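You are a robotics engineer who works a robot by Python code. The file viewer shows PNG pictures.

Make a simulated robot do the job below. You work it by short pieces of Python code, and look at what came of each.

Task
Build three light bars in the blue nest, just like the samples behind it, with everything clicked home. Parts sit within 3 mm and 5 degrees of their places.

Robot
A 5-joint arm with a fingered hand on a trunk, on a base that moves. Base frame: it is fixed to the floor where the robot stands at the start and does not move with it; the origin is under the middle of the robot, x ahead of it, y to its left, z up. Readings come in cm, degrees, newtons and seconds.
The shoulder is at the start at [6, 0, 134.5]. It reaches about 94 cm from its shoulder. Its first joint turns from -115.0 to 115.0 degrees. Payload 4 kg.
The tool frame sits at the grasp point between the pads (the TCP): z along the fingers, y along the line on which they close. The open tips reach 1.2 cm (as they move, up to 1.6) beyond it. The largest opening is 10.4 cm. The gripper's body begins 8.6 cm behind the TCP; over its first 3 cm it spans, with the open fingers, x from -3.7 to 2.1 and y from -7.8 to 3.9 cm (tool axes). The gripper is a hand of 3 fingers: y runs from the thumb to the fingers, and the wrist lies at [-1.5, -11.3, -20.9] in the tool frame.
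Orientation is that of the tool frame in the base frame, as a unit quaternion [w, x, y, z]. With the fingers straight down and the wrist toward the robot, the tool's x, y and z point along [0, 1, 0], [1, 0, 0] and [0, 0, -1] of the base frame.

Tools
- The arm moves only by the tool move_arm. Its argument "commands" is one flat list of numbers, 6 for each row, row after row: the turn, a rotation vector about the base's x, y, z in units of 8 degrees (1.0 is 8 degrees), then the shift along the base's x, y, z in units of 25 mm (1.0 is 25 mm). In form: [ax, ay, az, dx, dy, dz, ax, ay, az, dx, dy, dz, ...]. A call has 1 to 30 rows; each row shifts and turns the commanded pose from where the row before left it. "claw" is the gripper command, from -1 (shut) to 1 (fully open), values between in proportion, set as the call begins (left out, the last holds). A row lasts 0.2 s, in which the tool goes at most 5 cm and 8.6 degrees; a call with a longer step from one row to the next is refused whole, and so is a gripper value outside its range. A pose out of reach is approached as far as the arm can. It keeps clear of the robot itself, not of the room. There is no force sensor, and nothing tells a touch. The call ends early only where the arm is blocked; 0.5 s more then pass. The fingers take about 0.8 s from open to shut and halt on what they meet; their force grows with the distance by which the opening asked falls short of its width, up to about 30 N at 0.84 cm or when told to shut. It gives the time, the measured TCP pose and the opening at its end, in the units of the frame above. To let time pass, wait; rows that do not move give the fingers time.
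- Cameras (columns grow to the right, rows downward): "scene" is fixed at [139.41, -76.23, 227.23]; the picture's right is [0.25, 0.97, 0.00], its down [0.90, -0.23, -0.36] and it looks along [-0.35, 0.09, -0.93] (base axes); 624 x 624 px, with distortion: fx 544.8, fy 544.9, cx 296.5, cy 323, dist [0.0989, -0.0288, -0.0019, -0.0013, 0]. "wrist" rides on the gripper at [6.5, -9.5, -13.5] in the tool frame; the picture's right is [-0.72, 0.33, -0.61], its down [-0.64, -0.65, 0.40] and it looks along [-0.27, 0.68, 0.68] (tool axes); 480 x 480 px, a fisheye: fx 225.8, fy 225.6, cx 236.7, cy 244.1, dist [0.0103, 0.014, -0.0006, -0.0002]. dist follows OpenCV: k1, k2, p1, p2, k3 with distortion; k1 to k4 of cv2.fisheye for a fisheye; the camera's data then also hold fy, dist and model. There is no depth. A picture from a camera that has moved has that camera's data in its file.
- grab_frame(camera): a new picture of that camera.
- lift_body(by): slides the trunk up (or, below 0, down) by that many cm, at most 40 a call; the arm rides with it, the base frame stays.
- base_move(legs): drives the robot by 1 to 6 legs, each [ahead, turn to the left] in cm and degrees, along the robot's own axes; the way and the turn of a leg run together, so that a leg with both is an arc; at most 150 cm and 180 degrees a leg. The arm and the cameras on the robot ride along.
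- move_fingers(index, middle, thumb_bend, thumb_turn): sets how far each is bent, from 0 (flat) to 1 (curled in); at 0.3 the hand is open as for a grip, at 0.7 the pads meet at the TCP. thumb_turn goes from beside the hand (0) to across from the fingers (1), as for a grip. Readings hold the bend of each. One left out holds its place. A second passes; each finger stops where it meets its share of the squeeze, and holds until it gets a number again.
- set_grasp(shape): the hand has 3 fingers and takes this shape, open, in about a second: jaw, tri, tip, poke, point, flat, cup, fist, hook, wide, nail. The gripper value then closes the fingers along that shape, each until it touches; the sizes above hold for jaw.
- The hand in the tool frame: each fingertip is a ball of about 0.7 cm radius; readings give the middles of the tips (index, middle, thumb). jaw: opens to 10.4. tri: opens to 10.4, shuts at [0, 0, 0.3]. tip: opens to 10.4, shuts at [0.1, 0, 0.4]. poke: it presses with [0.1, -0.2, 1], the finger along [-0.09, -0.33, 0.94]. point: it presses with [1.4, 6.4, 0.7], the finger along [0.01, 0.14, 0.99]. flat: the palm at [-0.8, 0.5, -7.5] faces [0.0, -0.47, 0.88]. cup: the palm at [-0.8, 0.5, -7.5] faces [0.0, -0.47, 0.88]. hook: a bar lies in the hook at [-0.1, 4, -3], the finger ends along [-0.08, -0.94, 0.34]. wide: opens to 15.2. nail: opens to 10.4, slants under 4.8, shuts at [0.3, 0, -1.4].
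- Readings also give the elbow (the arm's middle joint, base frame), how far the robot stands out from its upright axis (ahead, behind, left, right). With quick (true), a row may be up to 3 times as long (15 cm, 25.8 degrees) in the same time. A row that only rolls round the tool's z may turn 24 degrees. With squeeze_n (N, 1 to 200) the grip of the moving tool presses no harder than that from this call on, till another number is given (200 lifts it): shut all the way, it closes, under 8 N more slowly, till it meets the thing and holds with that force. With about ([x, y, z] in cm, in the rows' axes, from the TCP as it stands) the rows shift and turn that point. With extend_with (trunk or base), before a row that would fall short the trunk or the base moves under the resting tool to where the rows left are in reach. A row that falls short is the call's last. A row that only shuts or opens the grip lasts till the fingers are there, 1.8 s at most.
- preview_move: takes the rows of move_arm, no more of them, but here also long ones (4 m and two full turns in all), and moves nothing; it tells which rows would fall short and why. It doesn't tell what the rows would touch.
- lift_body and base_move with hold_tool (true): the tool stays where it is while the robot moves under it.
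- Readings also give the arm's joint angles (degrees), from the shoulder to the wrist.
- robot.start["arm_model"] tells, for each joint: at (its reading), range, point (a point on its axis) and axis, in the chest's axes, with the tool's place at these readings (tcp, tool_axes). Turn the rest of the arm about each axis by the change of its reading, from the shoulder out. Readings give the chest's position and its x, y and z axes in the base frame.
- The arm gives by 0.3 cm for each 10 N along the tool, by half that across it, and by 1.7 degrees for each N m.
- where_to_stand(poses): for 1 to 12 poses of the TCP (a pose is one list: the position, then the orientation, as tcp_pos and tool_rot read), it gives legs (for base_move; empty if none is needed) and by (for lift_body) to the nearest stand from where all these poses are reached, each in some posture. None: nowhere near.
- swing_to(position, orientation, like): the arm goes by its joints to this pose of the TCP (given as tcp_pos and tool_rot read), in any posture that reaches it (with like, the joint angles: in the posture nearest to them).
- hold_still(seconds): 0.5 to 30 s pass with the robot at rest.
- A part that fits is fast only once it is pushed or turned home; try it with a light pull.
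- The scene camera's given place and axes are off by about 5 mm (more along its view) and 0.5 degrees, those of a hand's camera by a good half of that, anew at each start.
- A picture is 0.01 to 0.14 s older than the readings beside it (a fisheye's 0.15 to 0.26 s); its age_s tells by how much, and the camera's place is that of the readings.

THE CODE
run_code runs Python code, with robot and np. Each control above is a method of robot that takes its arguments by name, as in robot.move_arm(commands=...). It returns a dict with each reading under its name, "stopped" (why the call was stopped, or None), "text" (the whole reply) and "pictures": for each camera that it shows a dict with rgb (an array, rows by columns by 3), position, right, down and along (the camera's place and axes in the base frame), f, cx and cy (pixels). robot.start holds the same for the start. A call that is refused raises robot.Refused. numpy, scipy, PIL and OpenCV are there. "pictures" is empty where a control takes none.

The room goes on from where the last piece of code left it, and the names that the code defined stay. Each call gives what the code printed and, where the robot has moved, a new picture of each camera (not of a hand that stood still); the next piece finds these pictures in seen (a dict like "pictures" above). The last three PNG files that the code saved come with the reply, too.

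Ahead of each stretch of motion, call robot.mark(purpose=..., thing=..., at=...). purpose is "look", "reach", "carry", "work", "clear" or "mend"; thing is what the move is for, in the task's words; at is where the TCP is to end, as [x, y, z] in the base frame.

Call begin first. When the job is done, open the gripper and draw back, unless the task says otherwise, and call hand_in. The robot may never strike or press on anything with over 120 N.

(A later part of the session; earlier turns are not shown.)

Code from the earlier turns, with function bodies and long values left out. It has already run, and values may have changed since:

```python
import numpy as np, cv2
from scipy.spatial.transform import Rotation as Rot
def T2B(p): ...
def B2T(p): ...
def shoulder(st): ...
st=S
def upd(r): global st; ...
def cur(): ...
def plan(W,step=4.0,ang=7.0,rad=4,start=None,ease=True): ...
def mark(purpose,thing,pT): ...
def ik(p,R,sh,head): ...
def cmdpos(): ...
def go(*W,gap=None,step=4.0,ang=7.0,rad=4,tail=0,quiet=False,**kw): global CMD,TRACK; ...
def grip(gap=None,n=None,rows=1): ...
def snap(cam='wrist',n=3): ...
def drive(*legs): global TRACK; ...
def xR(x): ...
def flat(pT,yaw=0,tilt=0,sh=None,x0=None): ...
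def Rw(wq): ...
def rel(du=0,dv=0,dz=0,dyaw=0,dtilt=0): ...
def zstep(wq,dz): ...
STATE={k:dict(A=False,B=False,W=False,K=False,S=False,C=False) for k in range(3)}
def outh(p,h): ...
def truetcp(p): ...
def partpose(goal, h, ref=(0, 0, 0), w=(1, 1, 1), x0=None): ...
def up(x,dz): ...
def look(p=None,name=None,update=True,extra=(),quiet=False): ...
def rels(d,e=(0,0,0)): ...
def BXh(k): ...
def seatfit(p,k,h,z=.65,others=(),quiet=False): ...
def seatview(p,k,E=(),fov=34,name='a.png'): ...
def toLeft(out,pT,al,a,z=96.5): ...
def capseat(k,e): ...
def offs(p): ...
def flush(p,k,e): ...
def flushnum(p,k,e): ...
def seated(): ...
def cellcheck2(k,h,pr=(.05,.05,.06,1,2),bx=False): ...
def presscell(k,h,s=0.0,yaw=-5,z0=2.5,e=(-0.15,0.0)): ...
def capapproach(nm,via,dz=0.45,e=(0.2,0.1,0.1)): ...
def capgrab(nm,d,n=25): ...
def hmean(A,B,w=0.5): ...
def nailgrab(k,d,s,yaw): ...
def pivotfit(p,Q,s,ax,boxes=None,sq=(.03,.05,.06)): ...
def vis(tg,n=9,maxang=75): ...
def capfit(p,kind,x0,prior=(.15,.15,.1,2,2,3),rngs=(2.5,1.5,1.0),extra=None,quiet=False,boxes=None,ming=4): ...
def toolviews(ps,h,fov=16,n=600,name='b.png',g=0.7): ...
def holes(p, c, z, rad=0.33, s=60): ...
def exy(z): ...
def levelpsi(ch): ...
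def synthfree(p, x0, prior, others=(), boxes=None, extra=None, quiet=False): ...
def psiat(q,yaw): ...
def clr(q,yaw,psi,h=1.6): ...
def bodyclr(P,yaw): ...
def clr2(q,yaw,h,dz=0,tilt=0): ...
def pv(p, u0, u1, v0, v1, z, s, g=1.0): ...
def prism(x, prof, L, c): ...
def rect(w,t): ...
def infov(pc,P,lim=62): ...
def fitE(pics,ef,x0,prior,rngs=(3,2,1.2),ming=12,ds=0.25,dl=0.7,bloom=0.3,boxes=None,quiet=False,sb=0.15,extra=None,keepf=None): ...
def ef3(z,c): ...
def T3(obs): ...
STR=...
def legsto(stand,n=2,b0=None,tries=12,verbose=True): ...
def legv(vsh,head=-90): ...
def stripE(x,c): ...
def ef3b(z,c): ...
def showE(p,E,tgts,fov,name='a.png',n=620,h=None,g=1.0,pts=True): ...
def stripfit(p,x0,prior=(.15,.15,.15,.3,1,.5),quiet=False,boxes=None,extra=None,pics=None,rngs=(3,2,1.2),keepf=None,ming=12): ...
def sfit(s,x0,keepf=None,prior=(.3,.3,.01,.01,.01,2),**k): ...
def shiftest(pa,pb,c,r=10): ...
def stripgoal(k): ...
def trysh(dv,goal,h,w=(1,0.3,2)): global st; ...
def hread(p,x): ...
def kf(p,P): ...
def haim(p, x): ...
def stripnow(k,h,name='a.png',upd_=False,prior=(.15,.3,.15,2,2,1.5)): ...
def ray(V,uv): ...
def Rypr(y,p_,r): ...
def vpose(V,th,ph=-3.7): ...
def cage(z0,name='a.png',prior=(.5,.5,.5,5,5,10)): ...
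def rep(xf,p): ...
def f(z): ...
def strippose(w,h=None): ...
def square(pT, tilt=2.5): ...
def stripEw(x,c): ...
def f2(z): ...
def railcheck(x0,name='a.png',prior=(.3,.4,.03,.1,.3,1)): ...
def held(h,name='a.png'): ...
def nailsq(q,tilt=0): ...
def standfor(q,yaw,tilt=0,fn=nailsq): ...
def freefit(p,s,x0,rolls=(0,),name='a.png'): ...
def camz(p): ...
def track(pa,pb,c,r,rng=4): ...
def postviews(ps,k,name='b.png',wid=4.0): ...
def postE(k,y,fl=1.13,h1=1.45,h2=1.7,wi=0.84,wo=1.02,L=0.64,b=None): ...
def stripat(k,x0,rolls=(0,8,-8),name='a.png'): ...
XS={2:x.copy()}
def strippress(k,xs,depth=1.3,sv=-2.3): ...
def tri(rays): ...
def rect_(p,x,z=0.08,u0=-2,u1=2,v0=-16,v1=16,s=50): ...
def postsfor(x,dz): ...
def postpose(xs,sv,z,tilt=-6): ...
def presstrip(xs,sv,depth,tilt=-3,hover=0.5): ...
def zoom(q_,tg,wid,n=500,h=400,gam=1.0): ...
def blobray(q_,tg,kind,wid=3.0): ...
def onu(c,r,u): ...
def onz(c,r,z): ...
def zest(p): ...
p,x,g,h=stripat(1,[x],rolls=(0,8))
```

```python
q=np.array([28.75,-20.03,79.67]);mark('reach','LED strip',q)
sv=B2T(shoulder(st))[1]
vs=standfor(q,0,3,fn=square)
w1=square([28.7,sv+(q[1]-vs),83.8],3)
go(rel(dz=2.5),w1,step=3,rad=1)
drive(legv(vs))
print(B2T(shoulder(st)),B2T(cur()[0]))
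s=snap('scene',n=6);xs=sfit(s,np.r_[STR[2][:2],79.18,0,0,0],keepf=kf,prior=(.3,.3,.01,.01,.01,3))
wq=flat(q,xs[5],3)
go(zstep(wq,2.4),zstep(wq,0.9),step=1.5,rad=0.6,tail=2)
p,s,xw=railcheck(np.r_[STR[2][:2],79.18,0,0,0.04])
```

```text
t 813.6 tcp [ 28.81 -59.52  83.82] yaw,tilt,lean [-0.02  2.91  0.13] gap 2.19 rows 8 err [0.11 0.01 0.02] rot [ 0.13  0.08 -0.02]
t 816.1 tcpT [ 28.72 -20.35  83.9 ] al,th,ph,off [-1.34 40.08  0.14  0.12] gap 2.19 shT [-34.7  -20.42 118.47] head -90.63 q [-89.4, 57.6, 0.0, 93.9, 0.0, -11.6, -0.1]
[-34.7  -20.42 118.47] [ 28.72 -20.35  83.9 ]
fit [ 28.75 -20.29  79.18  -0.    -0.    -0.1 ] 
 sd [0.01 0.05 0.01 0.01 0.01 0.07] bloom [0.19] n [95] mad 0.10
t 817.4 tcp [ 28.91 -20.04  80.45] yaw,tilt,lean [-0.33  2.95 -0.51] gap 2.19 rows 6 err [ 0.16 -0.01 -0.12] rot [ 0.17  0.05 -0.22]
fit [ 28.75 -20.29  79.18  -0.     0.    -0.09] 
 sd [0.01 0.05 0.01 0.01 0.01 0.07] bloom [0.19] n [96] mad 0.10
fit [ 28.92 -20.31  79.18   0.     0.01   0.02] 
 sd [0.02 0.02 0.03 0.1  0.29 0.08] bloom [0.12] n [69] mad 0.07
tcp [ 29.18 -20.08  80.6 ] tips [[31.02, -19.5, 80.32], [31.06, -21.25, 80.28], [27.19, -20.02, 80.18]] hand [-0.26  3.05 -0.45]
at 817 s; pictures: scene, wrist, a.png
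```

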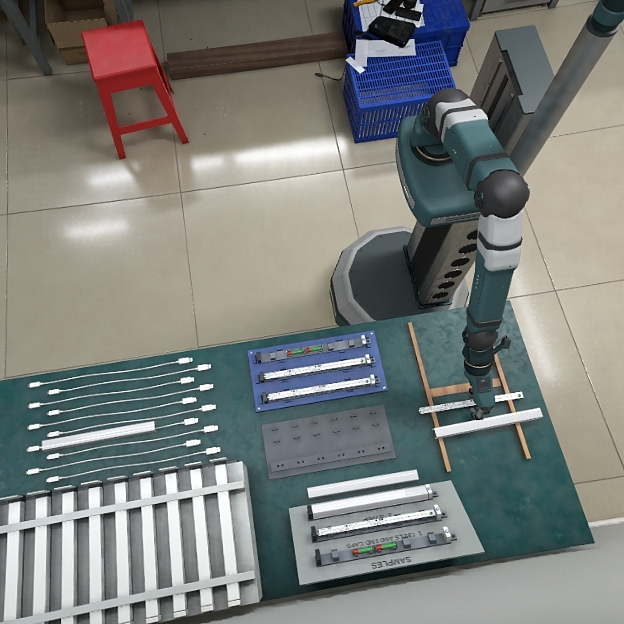

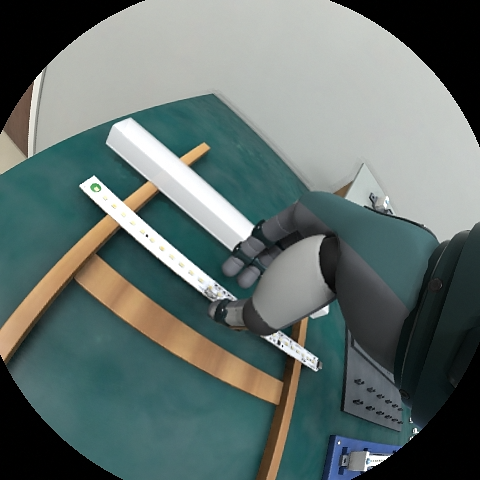

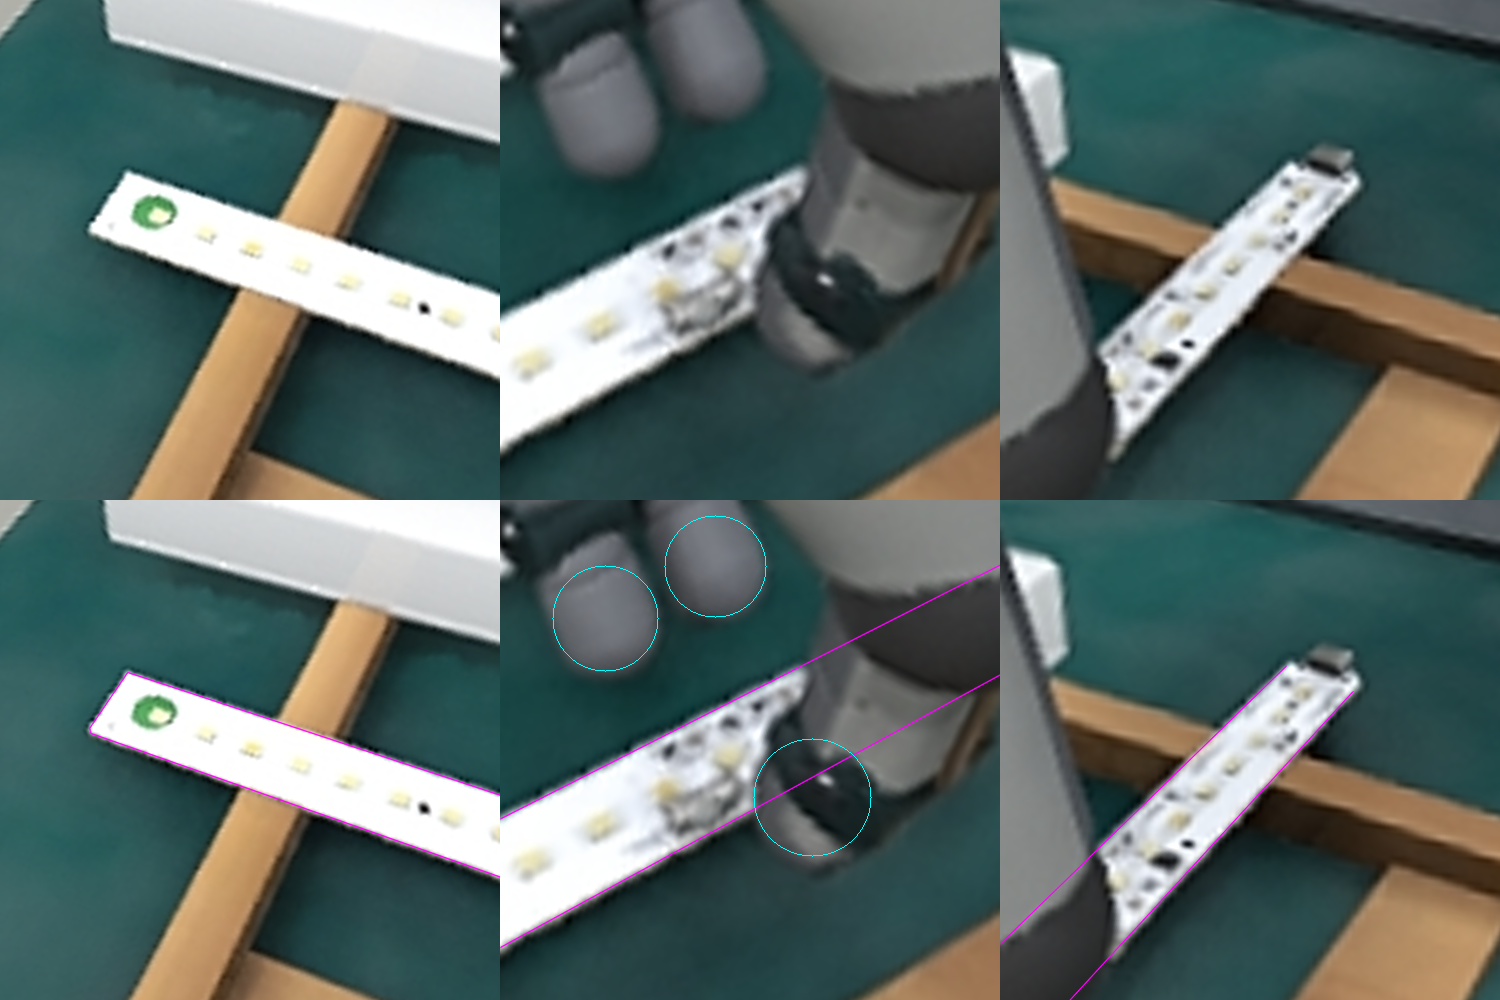

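```python
go(rel(du=-0.15,dz=-0.45,dyaw=0.15),rel(du=-0.15,dz=-0.87,dyaw=0.15),step=0.3,rad=0.1,tail=2)
p,s,xw=railcheck(np.r_[STR[2][:2],79.18,0,0,0.0]);print(B2T(cmdpos()))
```

```text
t 818.7 tcp [ 28.48 -20.13  79.68] yaw,tilt,lean [ 0.17  2.96 -1.01] gap 2.19 rows 6 err [-0.11 -0.09 -0.02] rot [-0.19  0.03  0.11]
fit [ 28.75 -20.29  79.18  -0.     0.    -0.09] 
 sd [0.01 0.05 0.01 0.01 0.01 0.07] bloom [0.18] n [98] mad 0.10
fit [ 28.58 -20.25  79.17  -0.     0.08   0.07] 
 sd [0.02 0.02 0.03 0.1  0.29 0.08] bloom [0.05] n [72] mad 0.08
tcp [ 28.56 -20.06  79.65] tips [[30.4, -19.45, 79.35], [30.46, -21.2, 79.34], [26.57, -20.01, 79.24]] hand [ 0.3   2.79 -0.95]
[ 28.6  -20.03  79.7 ]
at 819 s; pictures: scene, wrist, a.png
```

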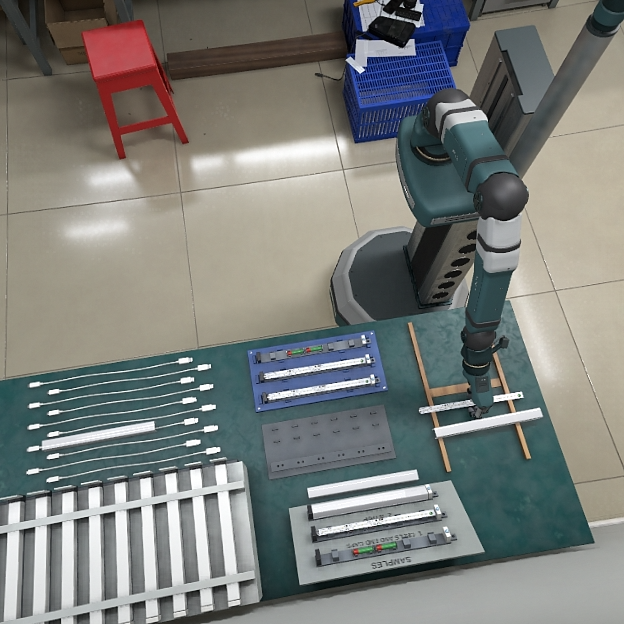

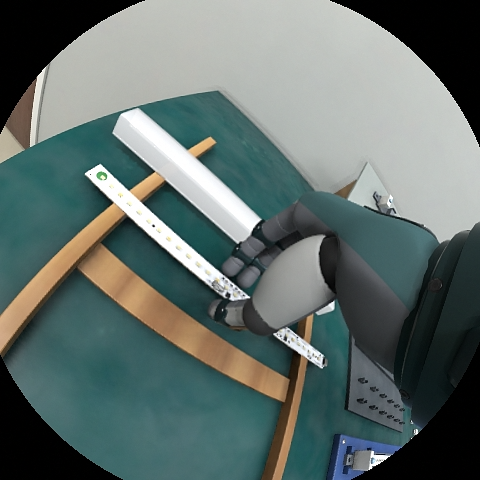

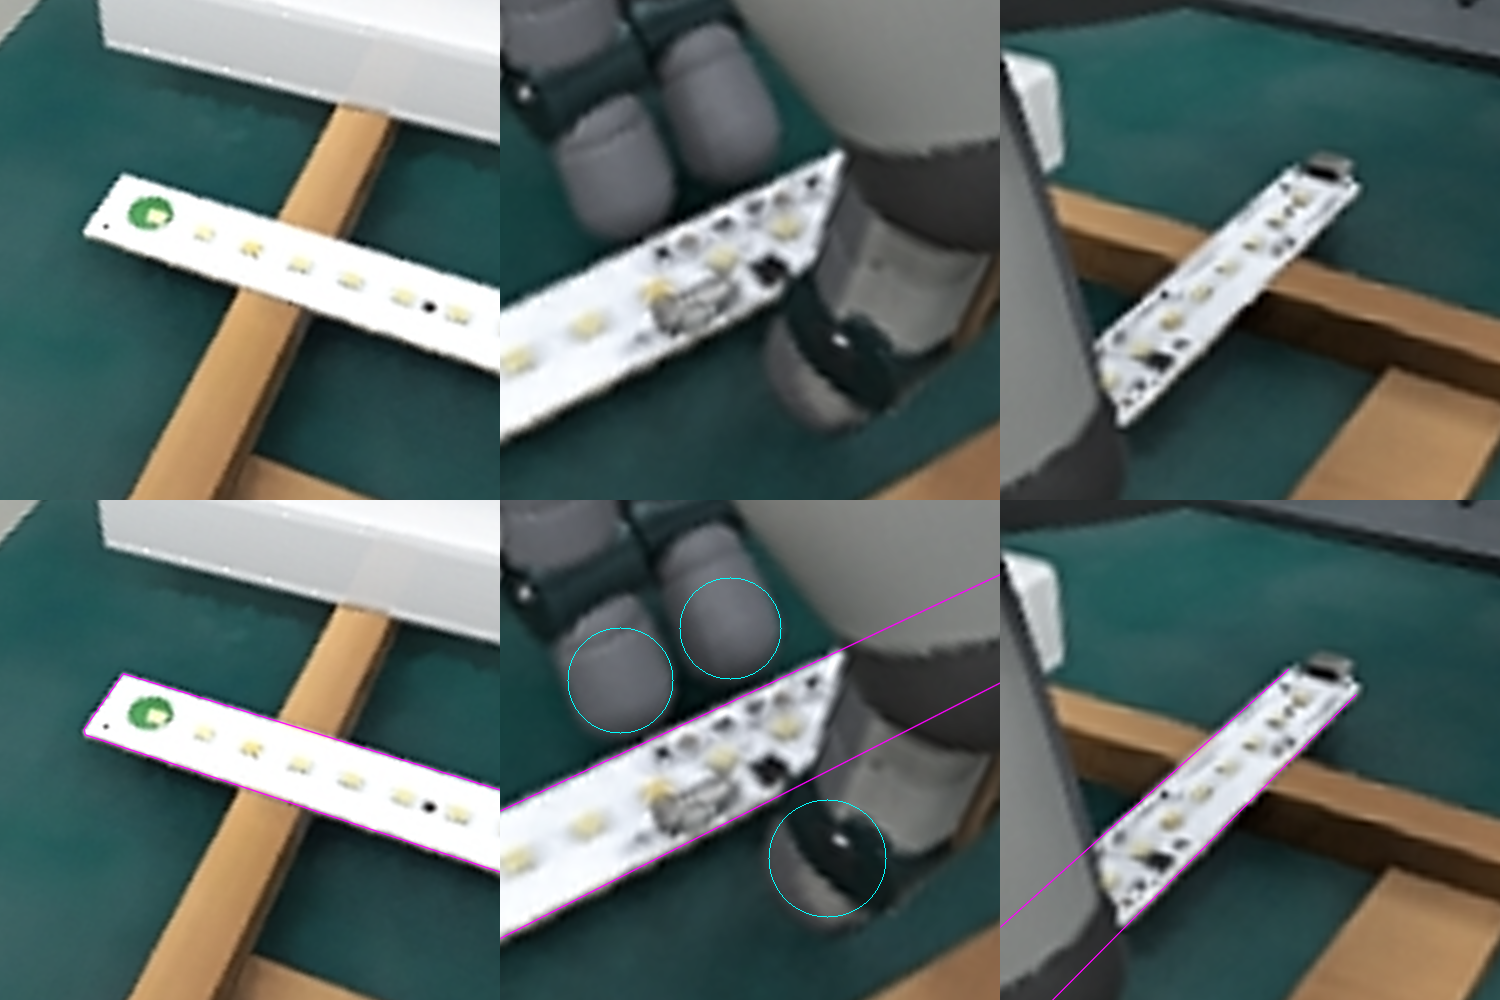

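```python
grip(0.95,n=11,rows=5)
p=snap();s=snap('scene',n=6);x,h=freefit(p,s,xw,rolls=(0,12,-12))
e=Rot.from_matrix(xR(x)).as_euler('ZXY',degrees=True)
if abs(e[2])<6 and st['finger_gap']>1.15:
    grip(n=18,rows=3)
    mark('carry','LED strip',stripgoal(0)[:3]+[0,0.15,0.5])
    go(rel(dz=0.9),step=0.45,tail=2)
    p=snap();s=snap('scene',n=6);x,h_=freefit(p,s,outh(p,h),rolls=(0,10,-10))
```

```text
t 820.6 tcp [ 28.47 -20.12  79.67] [ 0.17  2.96 -1.01] gap 1.2 bend [0.66, 0.66, 0.65, 1.0] tips [[0.57, 1.22, 0.42], [-1.03, 1.23, 0.25], [-0.01, -1.35, 0.32]]
n 129 bloom [0.15 0.15] centre [ 28.68 -20.25  79.07] yaw,pitch,roll [1.42 0.43 0.22] 
 in hand [-0.19  0.09  0.59] edges [[-0.2, -0.68, 0.55], [-0.17, 0.87, 0.63]] tips [[0.57, 1.22, 0.42], [-1.03, 1.23, 0.25], [-0.01, -1.35, 0.32]] gap 1.2 hand [ 0.3   2.79 -0.95]
t 821.4 tcp [ 28.47 -20.12  79.67] [ 0.17  2.96 -1.01] gap 1.2 bend [0.67, 0.66, 0.65, 1.0] tips [[0.7, 1.07, 0.4], [-1.03, 1.23, 0.25], [0.04, -1.37, 0.25]]
t 822.7 tcp [ 28.74 -20.09  80.61] yaw,tilt,lean [ 0.33  2.96 -0.85] gap 1.19 rows 6 err [ 0.15 -0.05  0.01] rot [-0.02  0.04  0.28]
n 128 bloom [0.15 0.15] centre [ 28.81 -20.09  80.02] yaw,pitch,roll [ 3.21  0.3  -0.12] 
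 in hand [-0.1   0.07  0.5 ] edges [[-0.14, -0.71, 0.46], [-0.06, 0.85, 0.53]] tips [[0.7, 1.07, 0.4], [-1.03, 1.23, 0.25], [0.04, -1.37, 0.25]] gap 1.19 hand [ 0.21  2.9  -0.96]
at 823 s; pictures: scene, wrist, a.png
```

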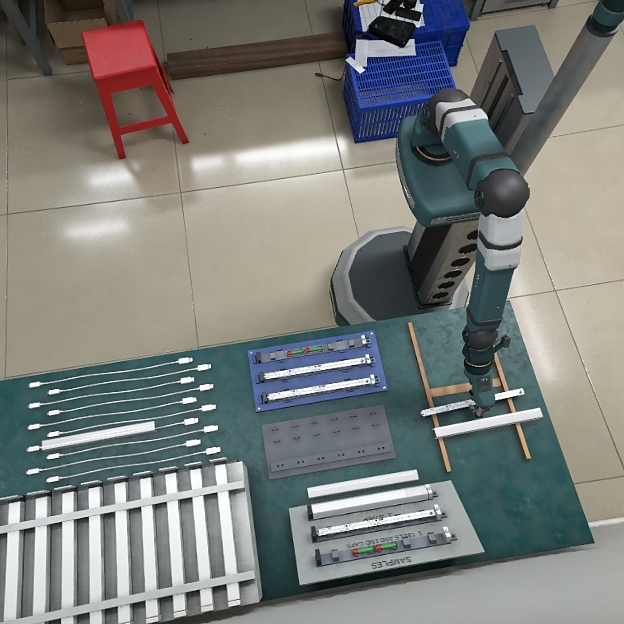

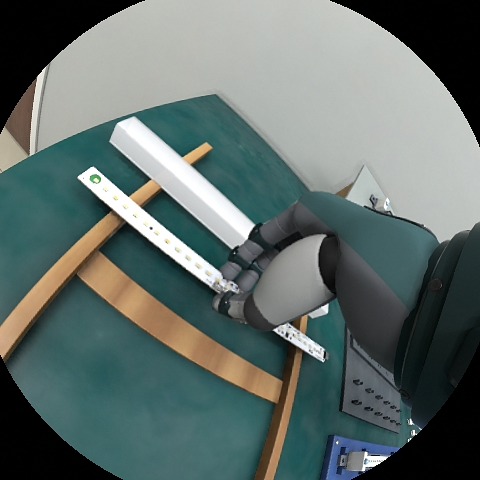

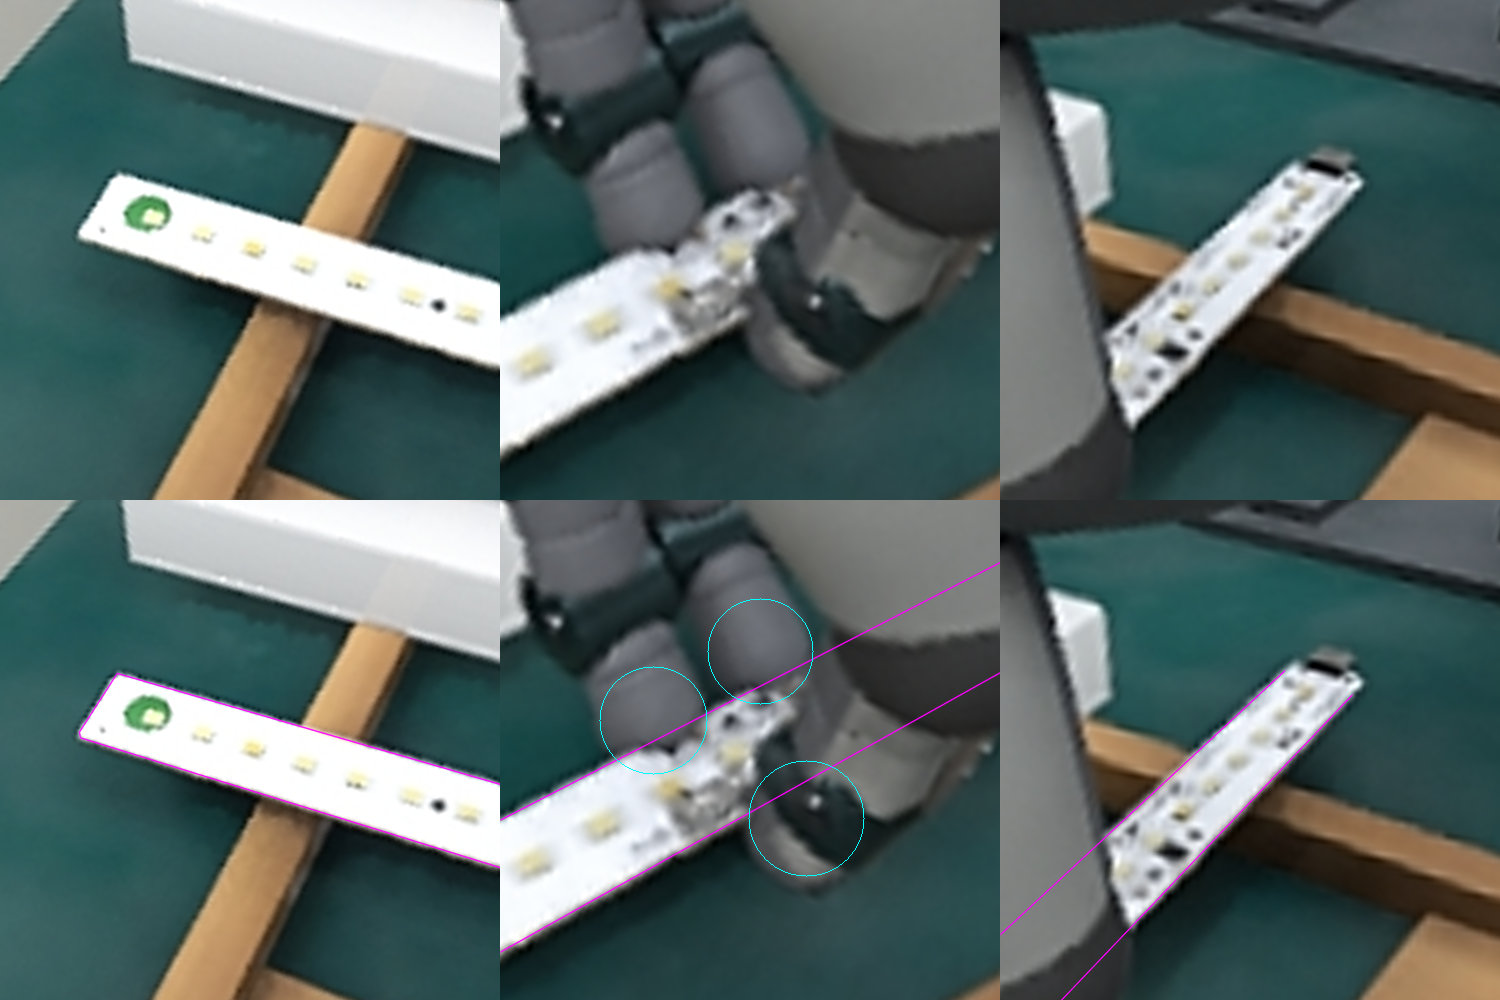

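```python
sv=B2T(shoulder(st))[1]
w1=flat([7.2,sv+1.5,84.0],0,3)
go(rel(dz=1.6),w1,step=1.8,rad=1.5,tail=2)
p=snap();s=snap('scene',n=6);x,H=freefit(p,s,outh(p,h_),rolls=(0,8,-8))
for vs in(-64,-63,-62,-61,-60,-59,-58): 
    q_,e=trysh(vs-sv,stripgoal(0),H);print(vs,np.round(q_,2),e)
```

```text
t 826.3 tcp [  7.19 -19.08  84.01] yaw,tilt,lean [-0.02  2.85 -0.11] gap 1.07 rows 16 err [-0.01 -0.18  0.01] rot [-0.11  0.15 -0.02]
n 130 bloom [0.14 0.16] centre [  7.26 -19.21  83.55] yaw,pitch,roll [-0.06  2.26  0.9 ] 
 in hand [-0.14  0.02  0.44] edges [[-0.14, -0.76, 0.39], [-0.14, 0.79, 0.5]] tips [[0.54, 1.23, 0.42], [-1.08, 1.22, 0.43], [0.16, -1.33, 0.32]] gap 1.07 hand [ 0.1   2.96 -0.16]
-64 [  6.77 -16.65  81.09  37.88  -2.47] [3.91 3.04 0.73]
-63 [  6.76 -17.65  81.08  39.37  -1.08] [3.1  1.51 0.59]
-62 [  6.75 -18.64  81.08  40.43   0.32] [2.22 0.43 0.43]
-61 [  6.75 -19.63  81.08  41.     1.73] [ 1.3  -0.13  0.25]
-60 [  6.75 -20.63  81.08  41.04   3.14] [ 0.37 -0.14  0.07]
-59 [  6.75 -21.62  81.07  40.57   4.56] [-0.54  0.37 -0.1 ]
-58 [  6.76 -22.61  81.07  39.64   5.97] [-1.38  1.36 -0.26]
at 826 s; pictures: scene, wrist, a.png
```

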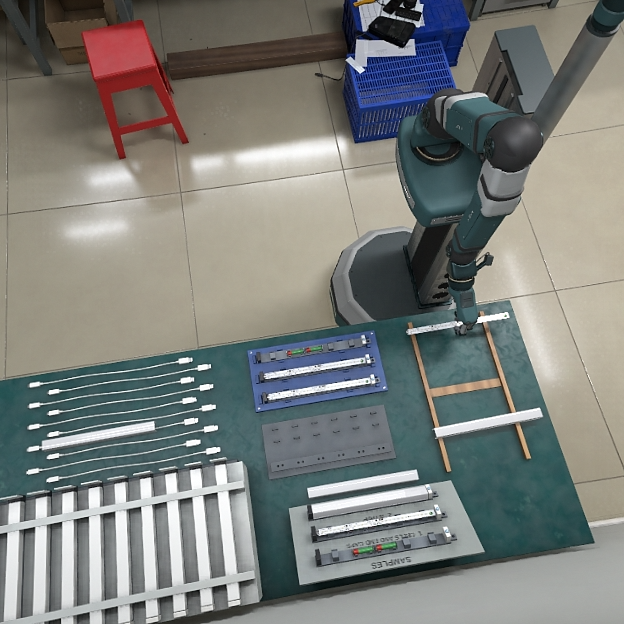

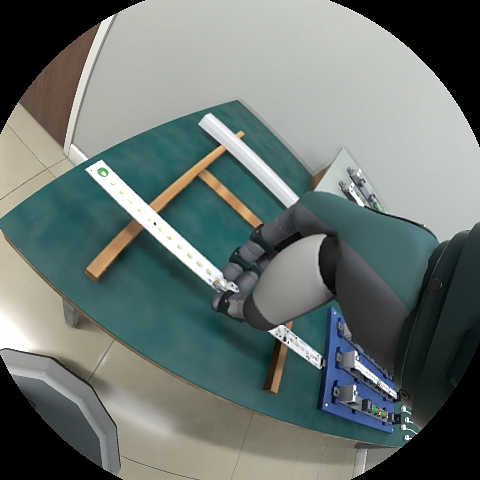

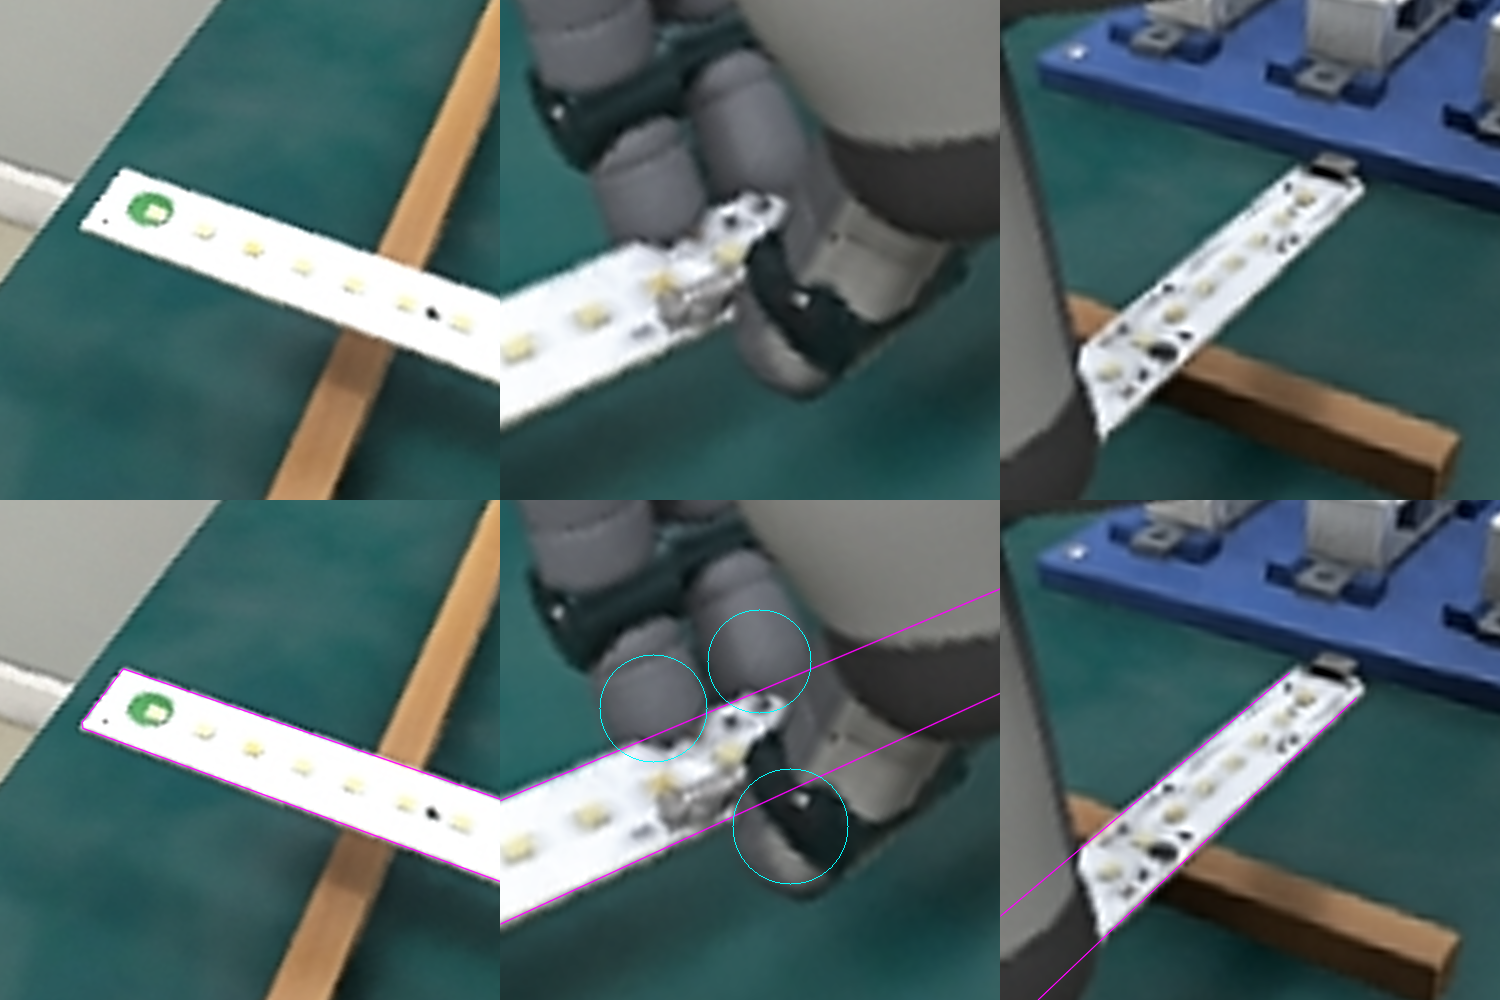

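```python
L=legv(-59.7);print(L)
drive(L);upd(robot.hold_still(seconds=0.5));print(B2T(shoulder(st)),B2T(cur()[0]),st['finger_gap'])
p=snap();look(p,update=False);x0=outh(p,H)
p,x,g,H=stripat(0,[x0],rolls=(0,6,-6))
g2=g+[0.03,0.05,0,0,0,0]
w=partpose(up(g2,1.5),H,w=(0.3,0.3,2));print(w,partpose.err)
```

```text
[39.31302723254906, 0.5300000000000011]
t 828.8 tcpT [  7.19 -56.75  83.93] al,th,ph,off [ 0.92 39.93  0.22 -0.1 ] gap 1.05 shT [-34.73 -58.88 118.57] head -89.63 q [-90.6, 44.9, 0.0, 136.5, 0.0, -41.3, -0.2]
[-34.65 -59.05 118.4 ] [  7.08 -56.91  83.93] 1.05
W342 d [-0.    0.08  0.01 -0.04 -0.02 -0.1 ] sd [0.01 0.02 0.01] holes 3 mad 0.08 bases [[6.82, -60.52, 0.07], [12.6, -60.53, 0.09], [18.44, -60.48, -0.02]]
   true tcp [  7.17 -56.84  83.99] true-aim [0.05 0.01 0.04] ypl [ 0.99  2.89 -0.26]
n 129 bloom [0.15 0.13] centre [  7.18 -57.1   83.6 ] yaw,pitch,roll [2.57 2.71 2.25] 
 in hand [-0.25 -0.02  0.39] edges [[-0.28, -0.79, 0.32], [-0.23, 0.76, 0.46]] tips [[0.54, 1.23, 0.42], [-1.08, 1.3, 0.35], [-0.14, -1.32, 0.36]] gap 1.05 hand [ 0.99  2.89 -0.26]
base [  6.82 -60.52  79.43   0.     0.     0.07] err [0.36 3.25 2.96 2.66 2.31 2.55]
  at post -11.05 [0.85 3.28 2.43]
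  at post 5.57 [0.13 3.24 3.21]
  at post 11.58 [-0.13  3.23  3.5 ]
[np.float64(6.835907557032375), np.float64(-60.03837435587247), np.float64(82.52661723842125), np.float64(42.26463253978988), np.float64(2.204405498600108)] [ 1.42 -0.07  0.03]
at 829 s; pictures: scene, wrist, a.png
```

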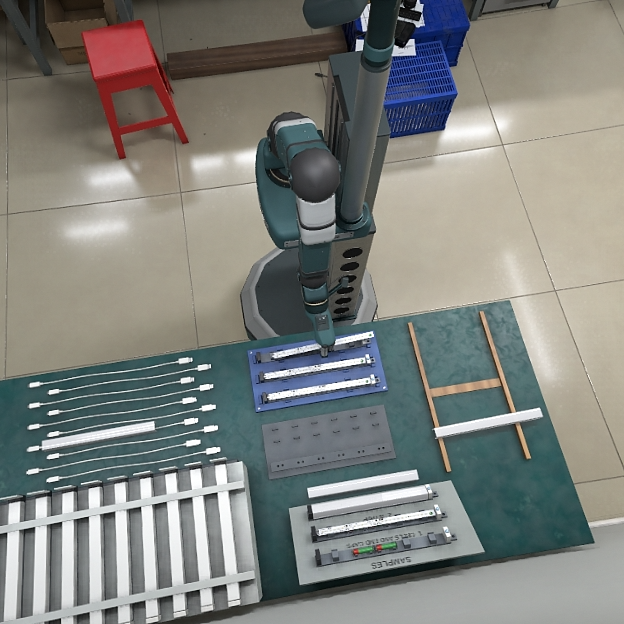

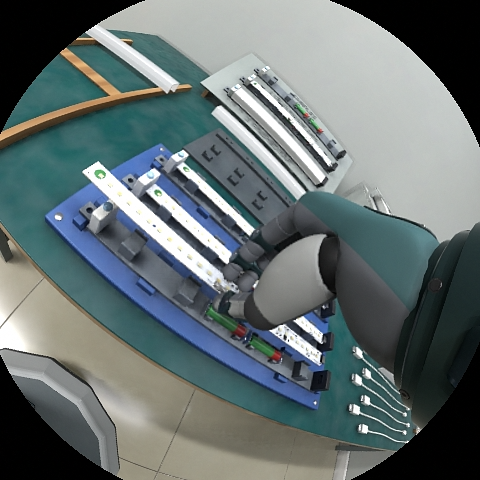

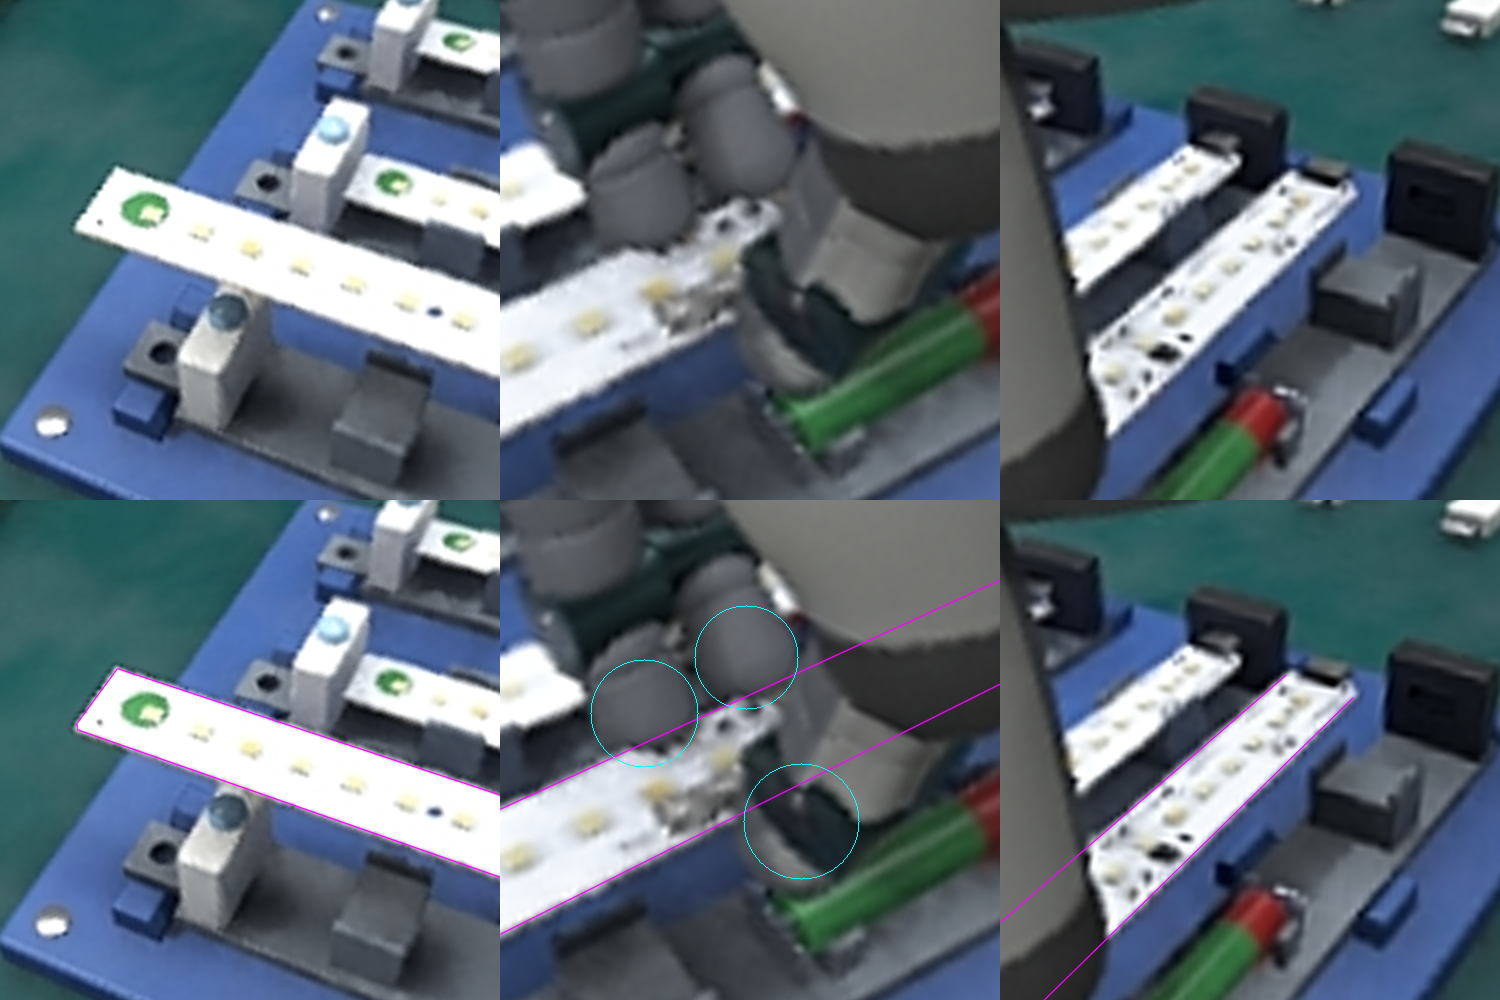

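```python
w=partpose(up(g2,1.7),H,w=(0.3,0.3,2))
go(zstep(w,0.6),w,step=1.0,rad=0.4,tail=2)
p,x,g,H=stripat(0,[outh(snap(),H)],rolls=(0,6,-6));print(truetcp(p)[0],B2T(cmdpos()))
```

```text
t 830.9 tcp [  6.88 -60.04  82.77] yaw,tilt,lean [-1.41  5.38 -1.72] gap 1.11 rows 7 err [ 0.04 -0.01  0.04] rot [-0.24 -0.13  0.06]
n 125 bloom [0.14 0.12] centre [  6.95 -60.17  82.38] yaw,pitch,roll [-0.24  0.75 -1.15] 
 in hand [-0.15 -0.    0.42] edges [[-0.17, -0.78, 0.36], [-0.14, 0.78, 0.47]] tips [[0.54, 1.23, 0.42], [-1.11, 1.11, 0.48], [0.04, -1.26, 0.28]] gap 1.11 hand [-1.38  5.26 -1.68]
base [  6.81 -60.49  79.43   0.     0.     0.05] err [ 0.14  0.15  1.74  0.75 -1.15 -0.3 ]
  at post -11.05 [0.09 0.15 1.59]
  at post 5.57 [0.17 0.15 1.81]
  at post 11.58 [0.2  0.15 1.89]
[  6.92 -60.    82.79] [  6.83 -60.05  82.72]
at 831 s; pictures: scene, wrist, a.png
```

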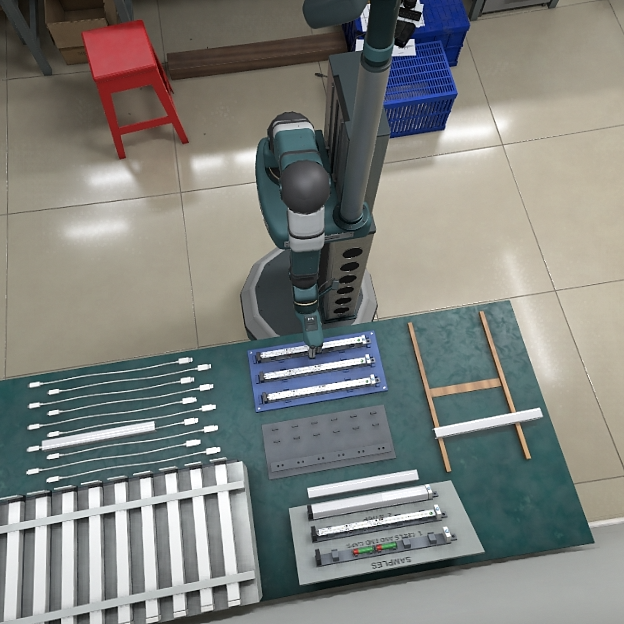

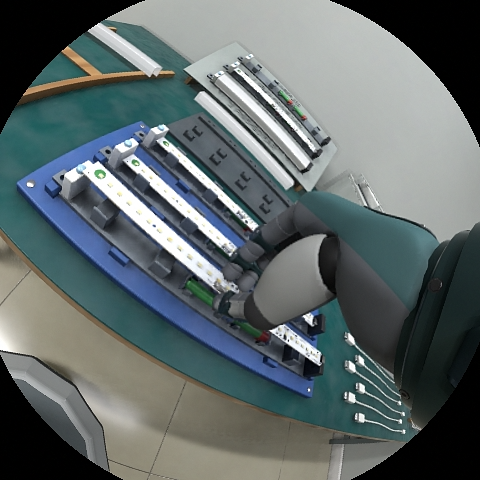

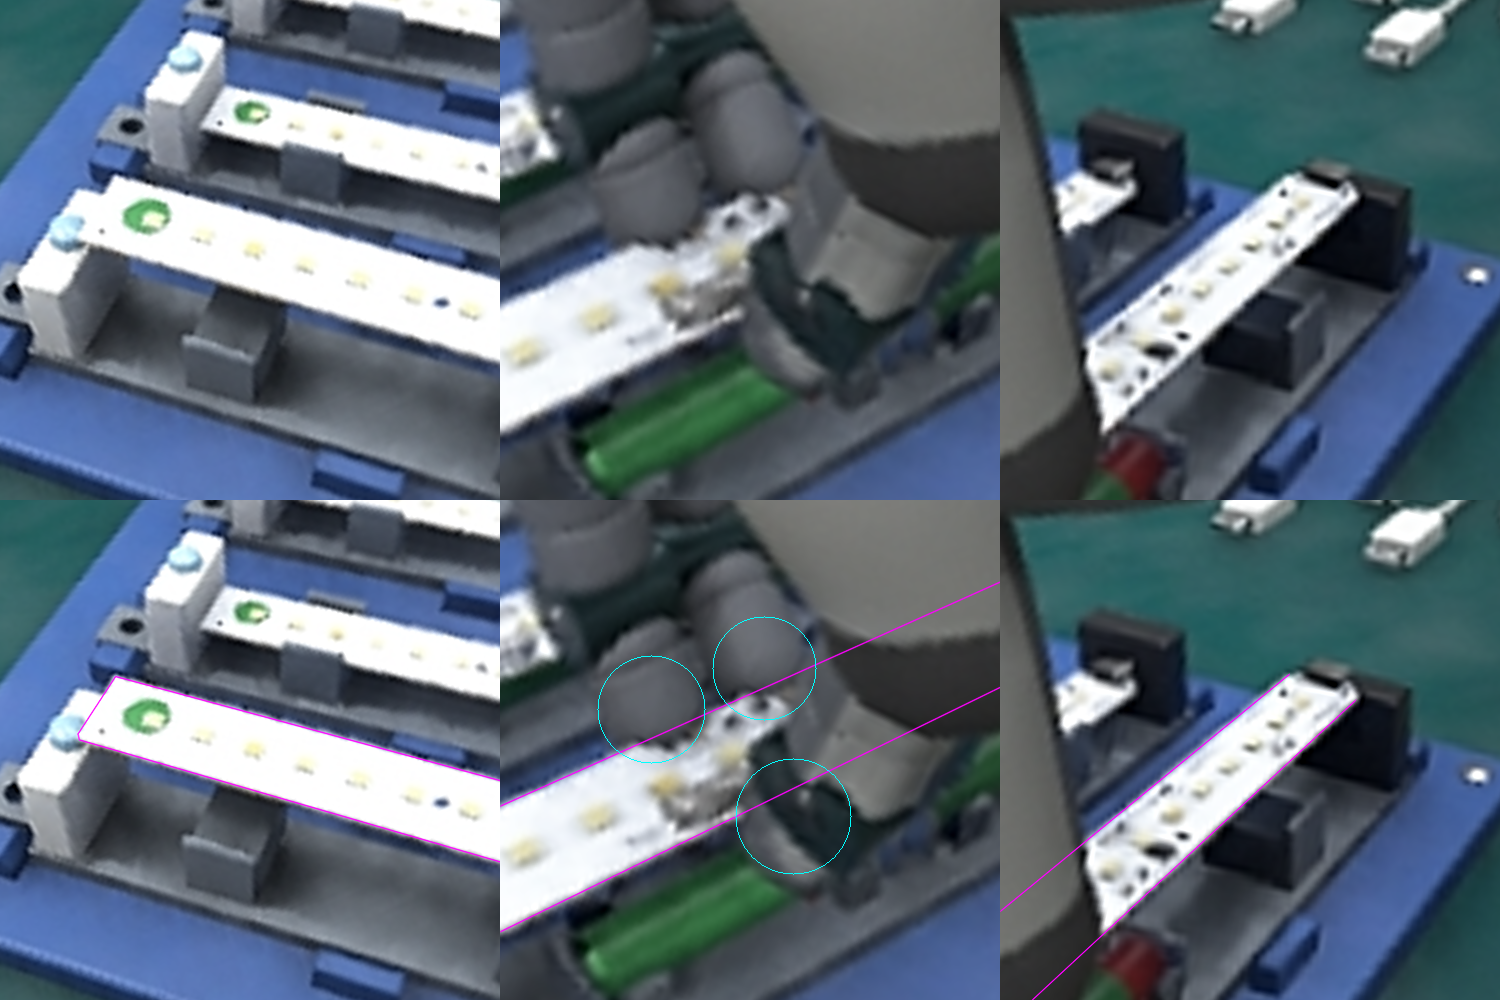

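```python
go(rel(du=-0.1,dv=-0.09,dz=-0.3,dyaw=0.27,dtilt=-1.0),rel(du=-0.1,dv=-0.09,dz=-0.98,dyaw=0.27,dtilt=-1.0),step=0.35,rad=0.1,tail=2)
p,x,g,H=stripat(0,[outh(snap(),H)],rolls=(0,6,-6));print(truetcp(p)[0],B2T(cmdpos()))
postviews([p],0,'c.png')
```

```text
t 832.2 tcp [  6.91 -60.12  81.67] yaw,tilt,lean [-1.17  4.32 -1.71] gap 1.16 rows 6 err [ 0.18  0.01 -0.07] rot [ 0.08 -0.08  0.04]
n 129 bloom [0.15 0.12] centre [  6.86 -60.26  81.41] yaw,pitch,roll [-1.45 -0.21 -0.27] 
 in hand [-0.21 -0.    0.4 ] edges [[-0.21, -0.78, 0.34], [-0.21, 0.78, 0.46]] tips [[0.54, 1.23, 0.42], [-1.15, 1.22, 0.28], [0.03, -1.34, 0.16]] gap 1.16 hand [-1.2   4.42 -1.88]
base [  6.8  -60.49  79.43   0.     0.     0.01] err [ 0.05  0.06  0.77 -0.21 -0.27 -1.45]
  at post -11.05 [-0.23  0.07  0.81]
  at post 5.57 [0.19 0.06 0.75]
  at post 11.58 [0.34 0.06 0.73]
[  6.84 -60.03  81.8 ] [  6.74 -60.14  81.74]
at 832 s; pictures: scene, wrist, a.png, c.png
```

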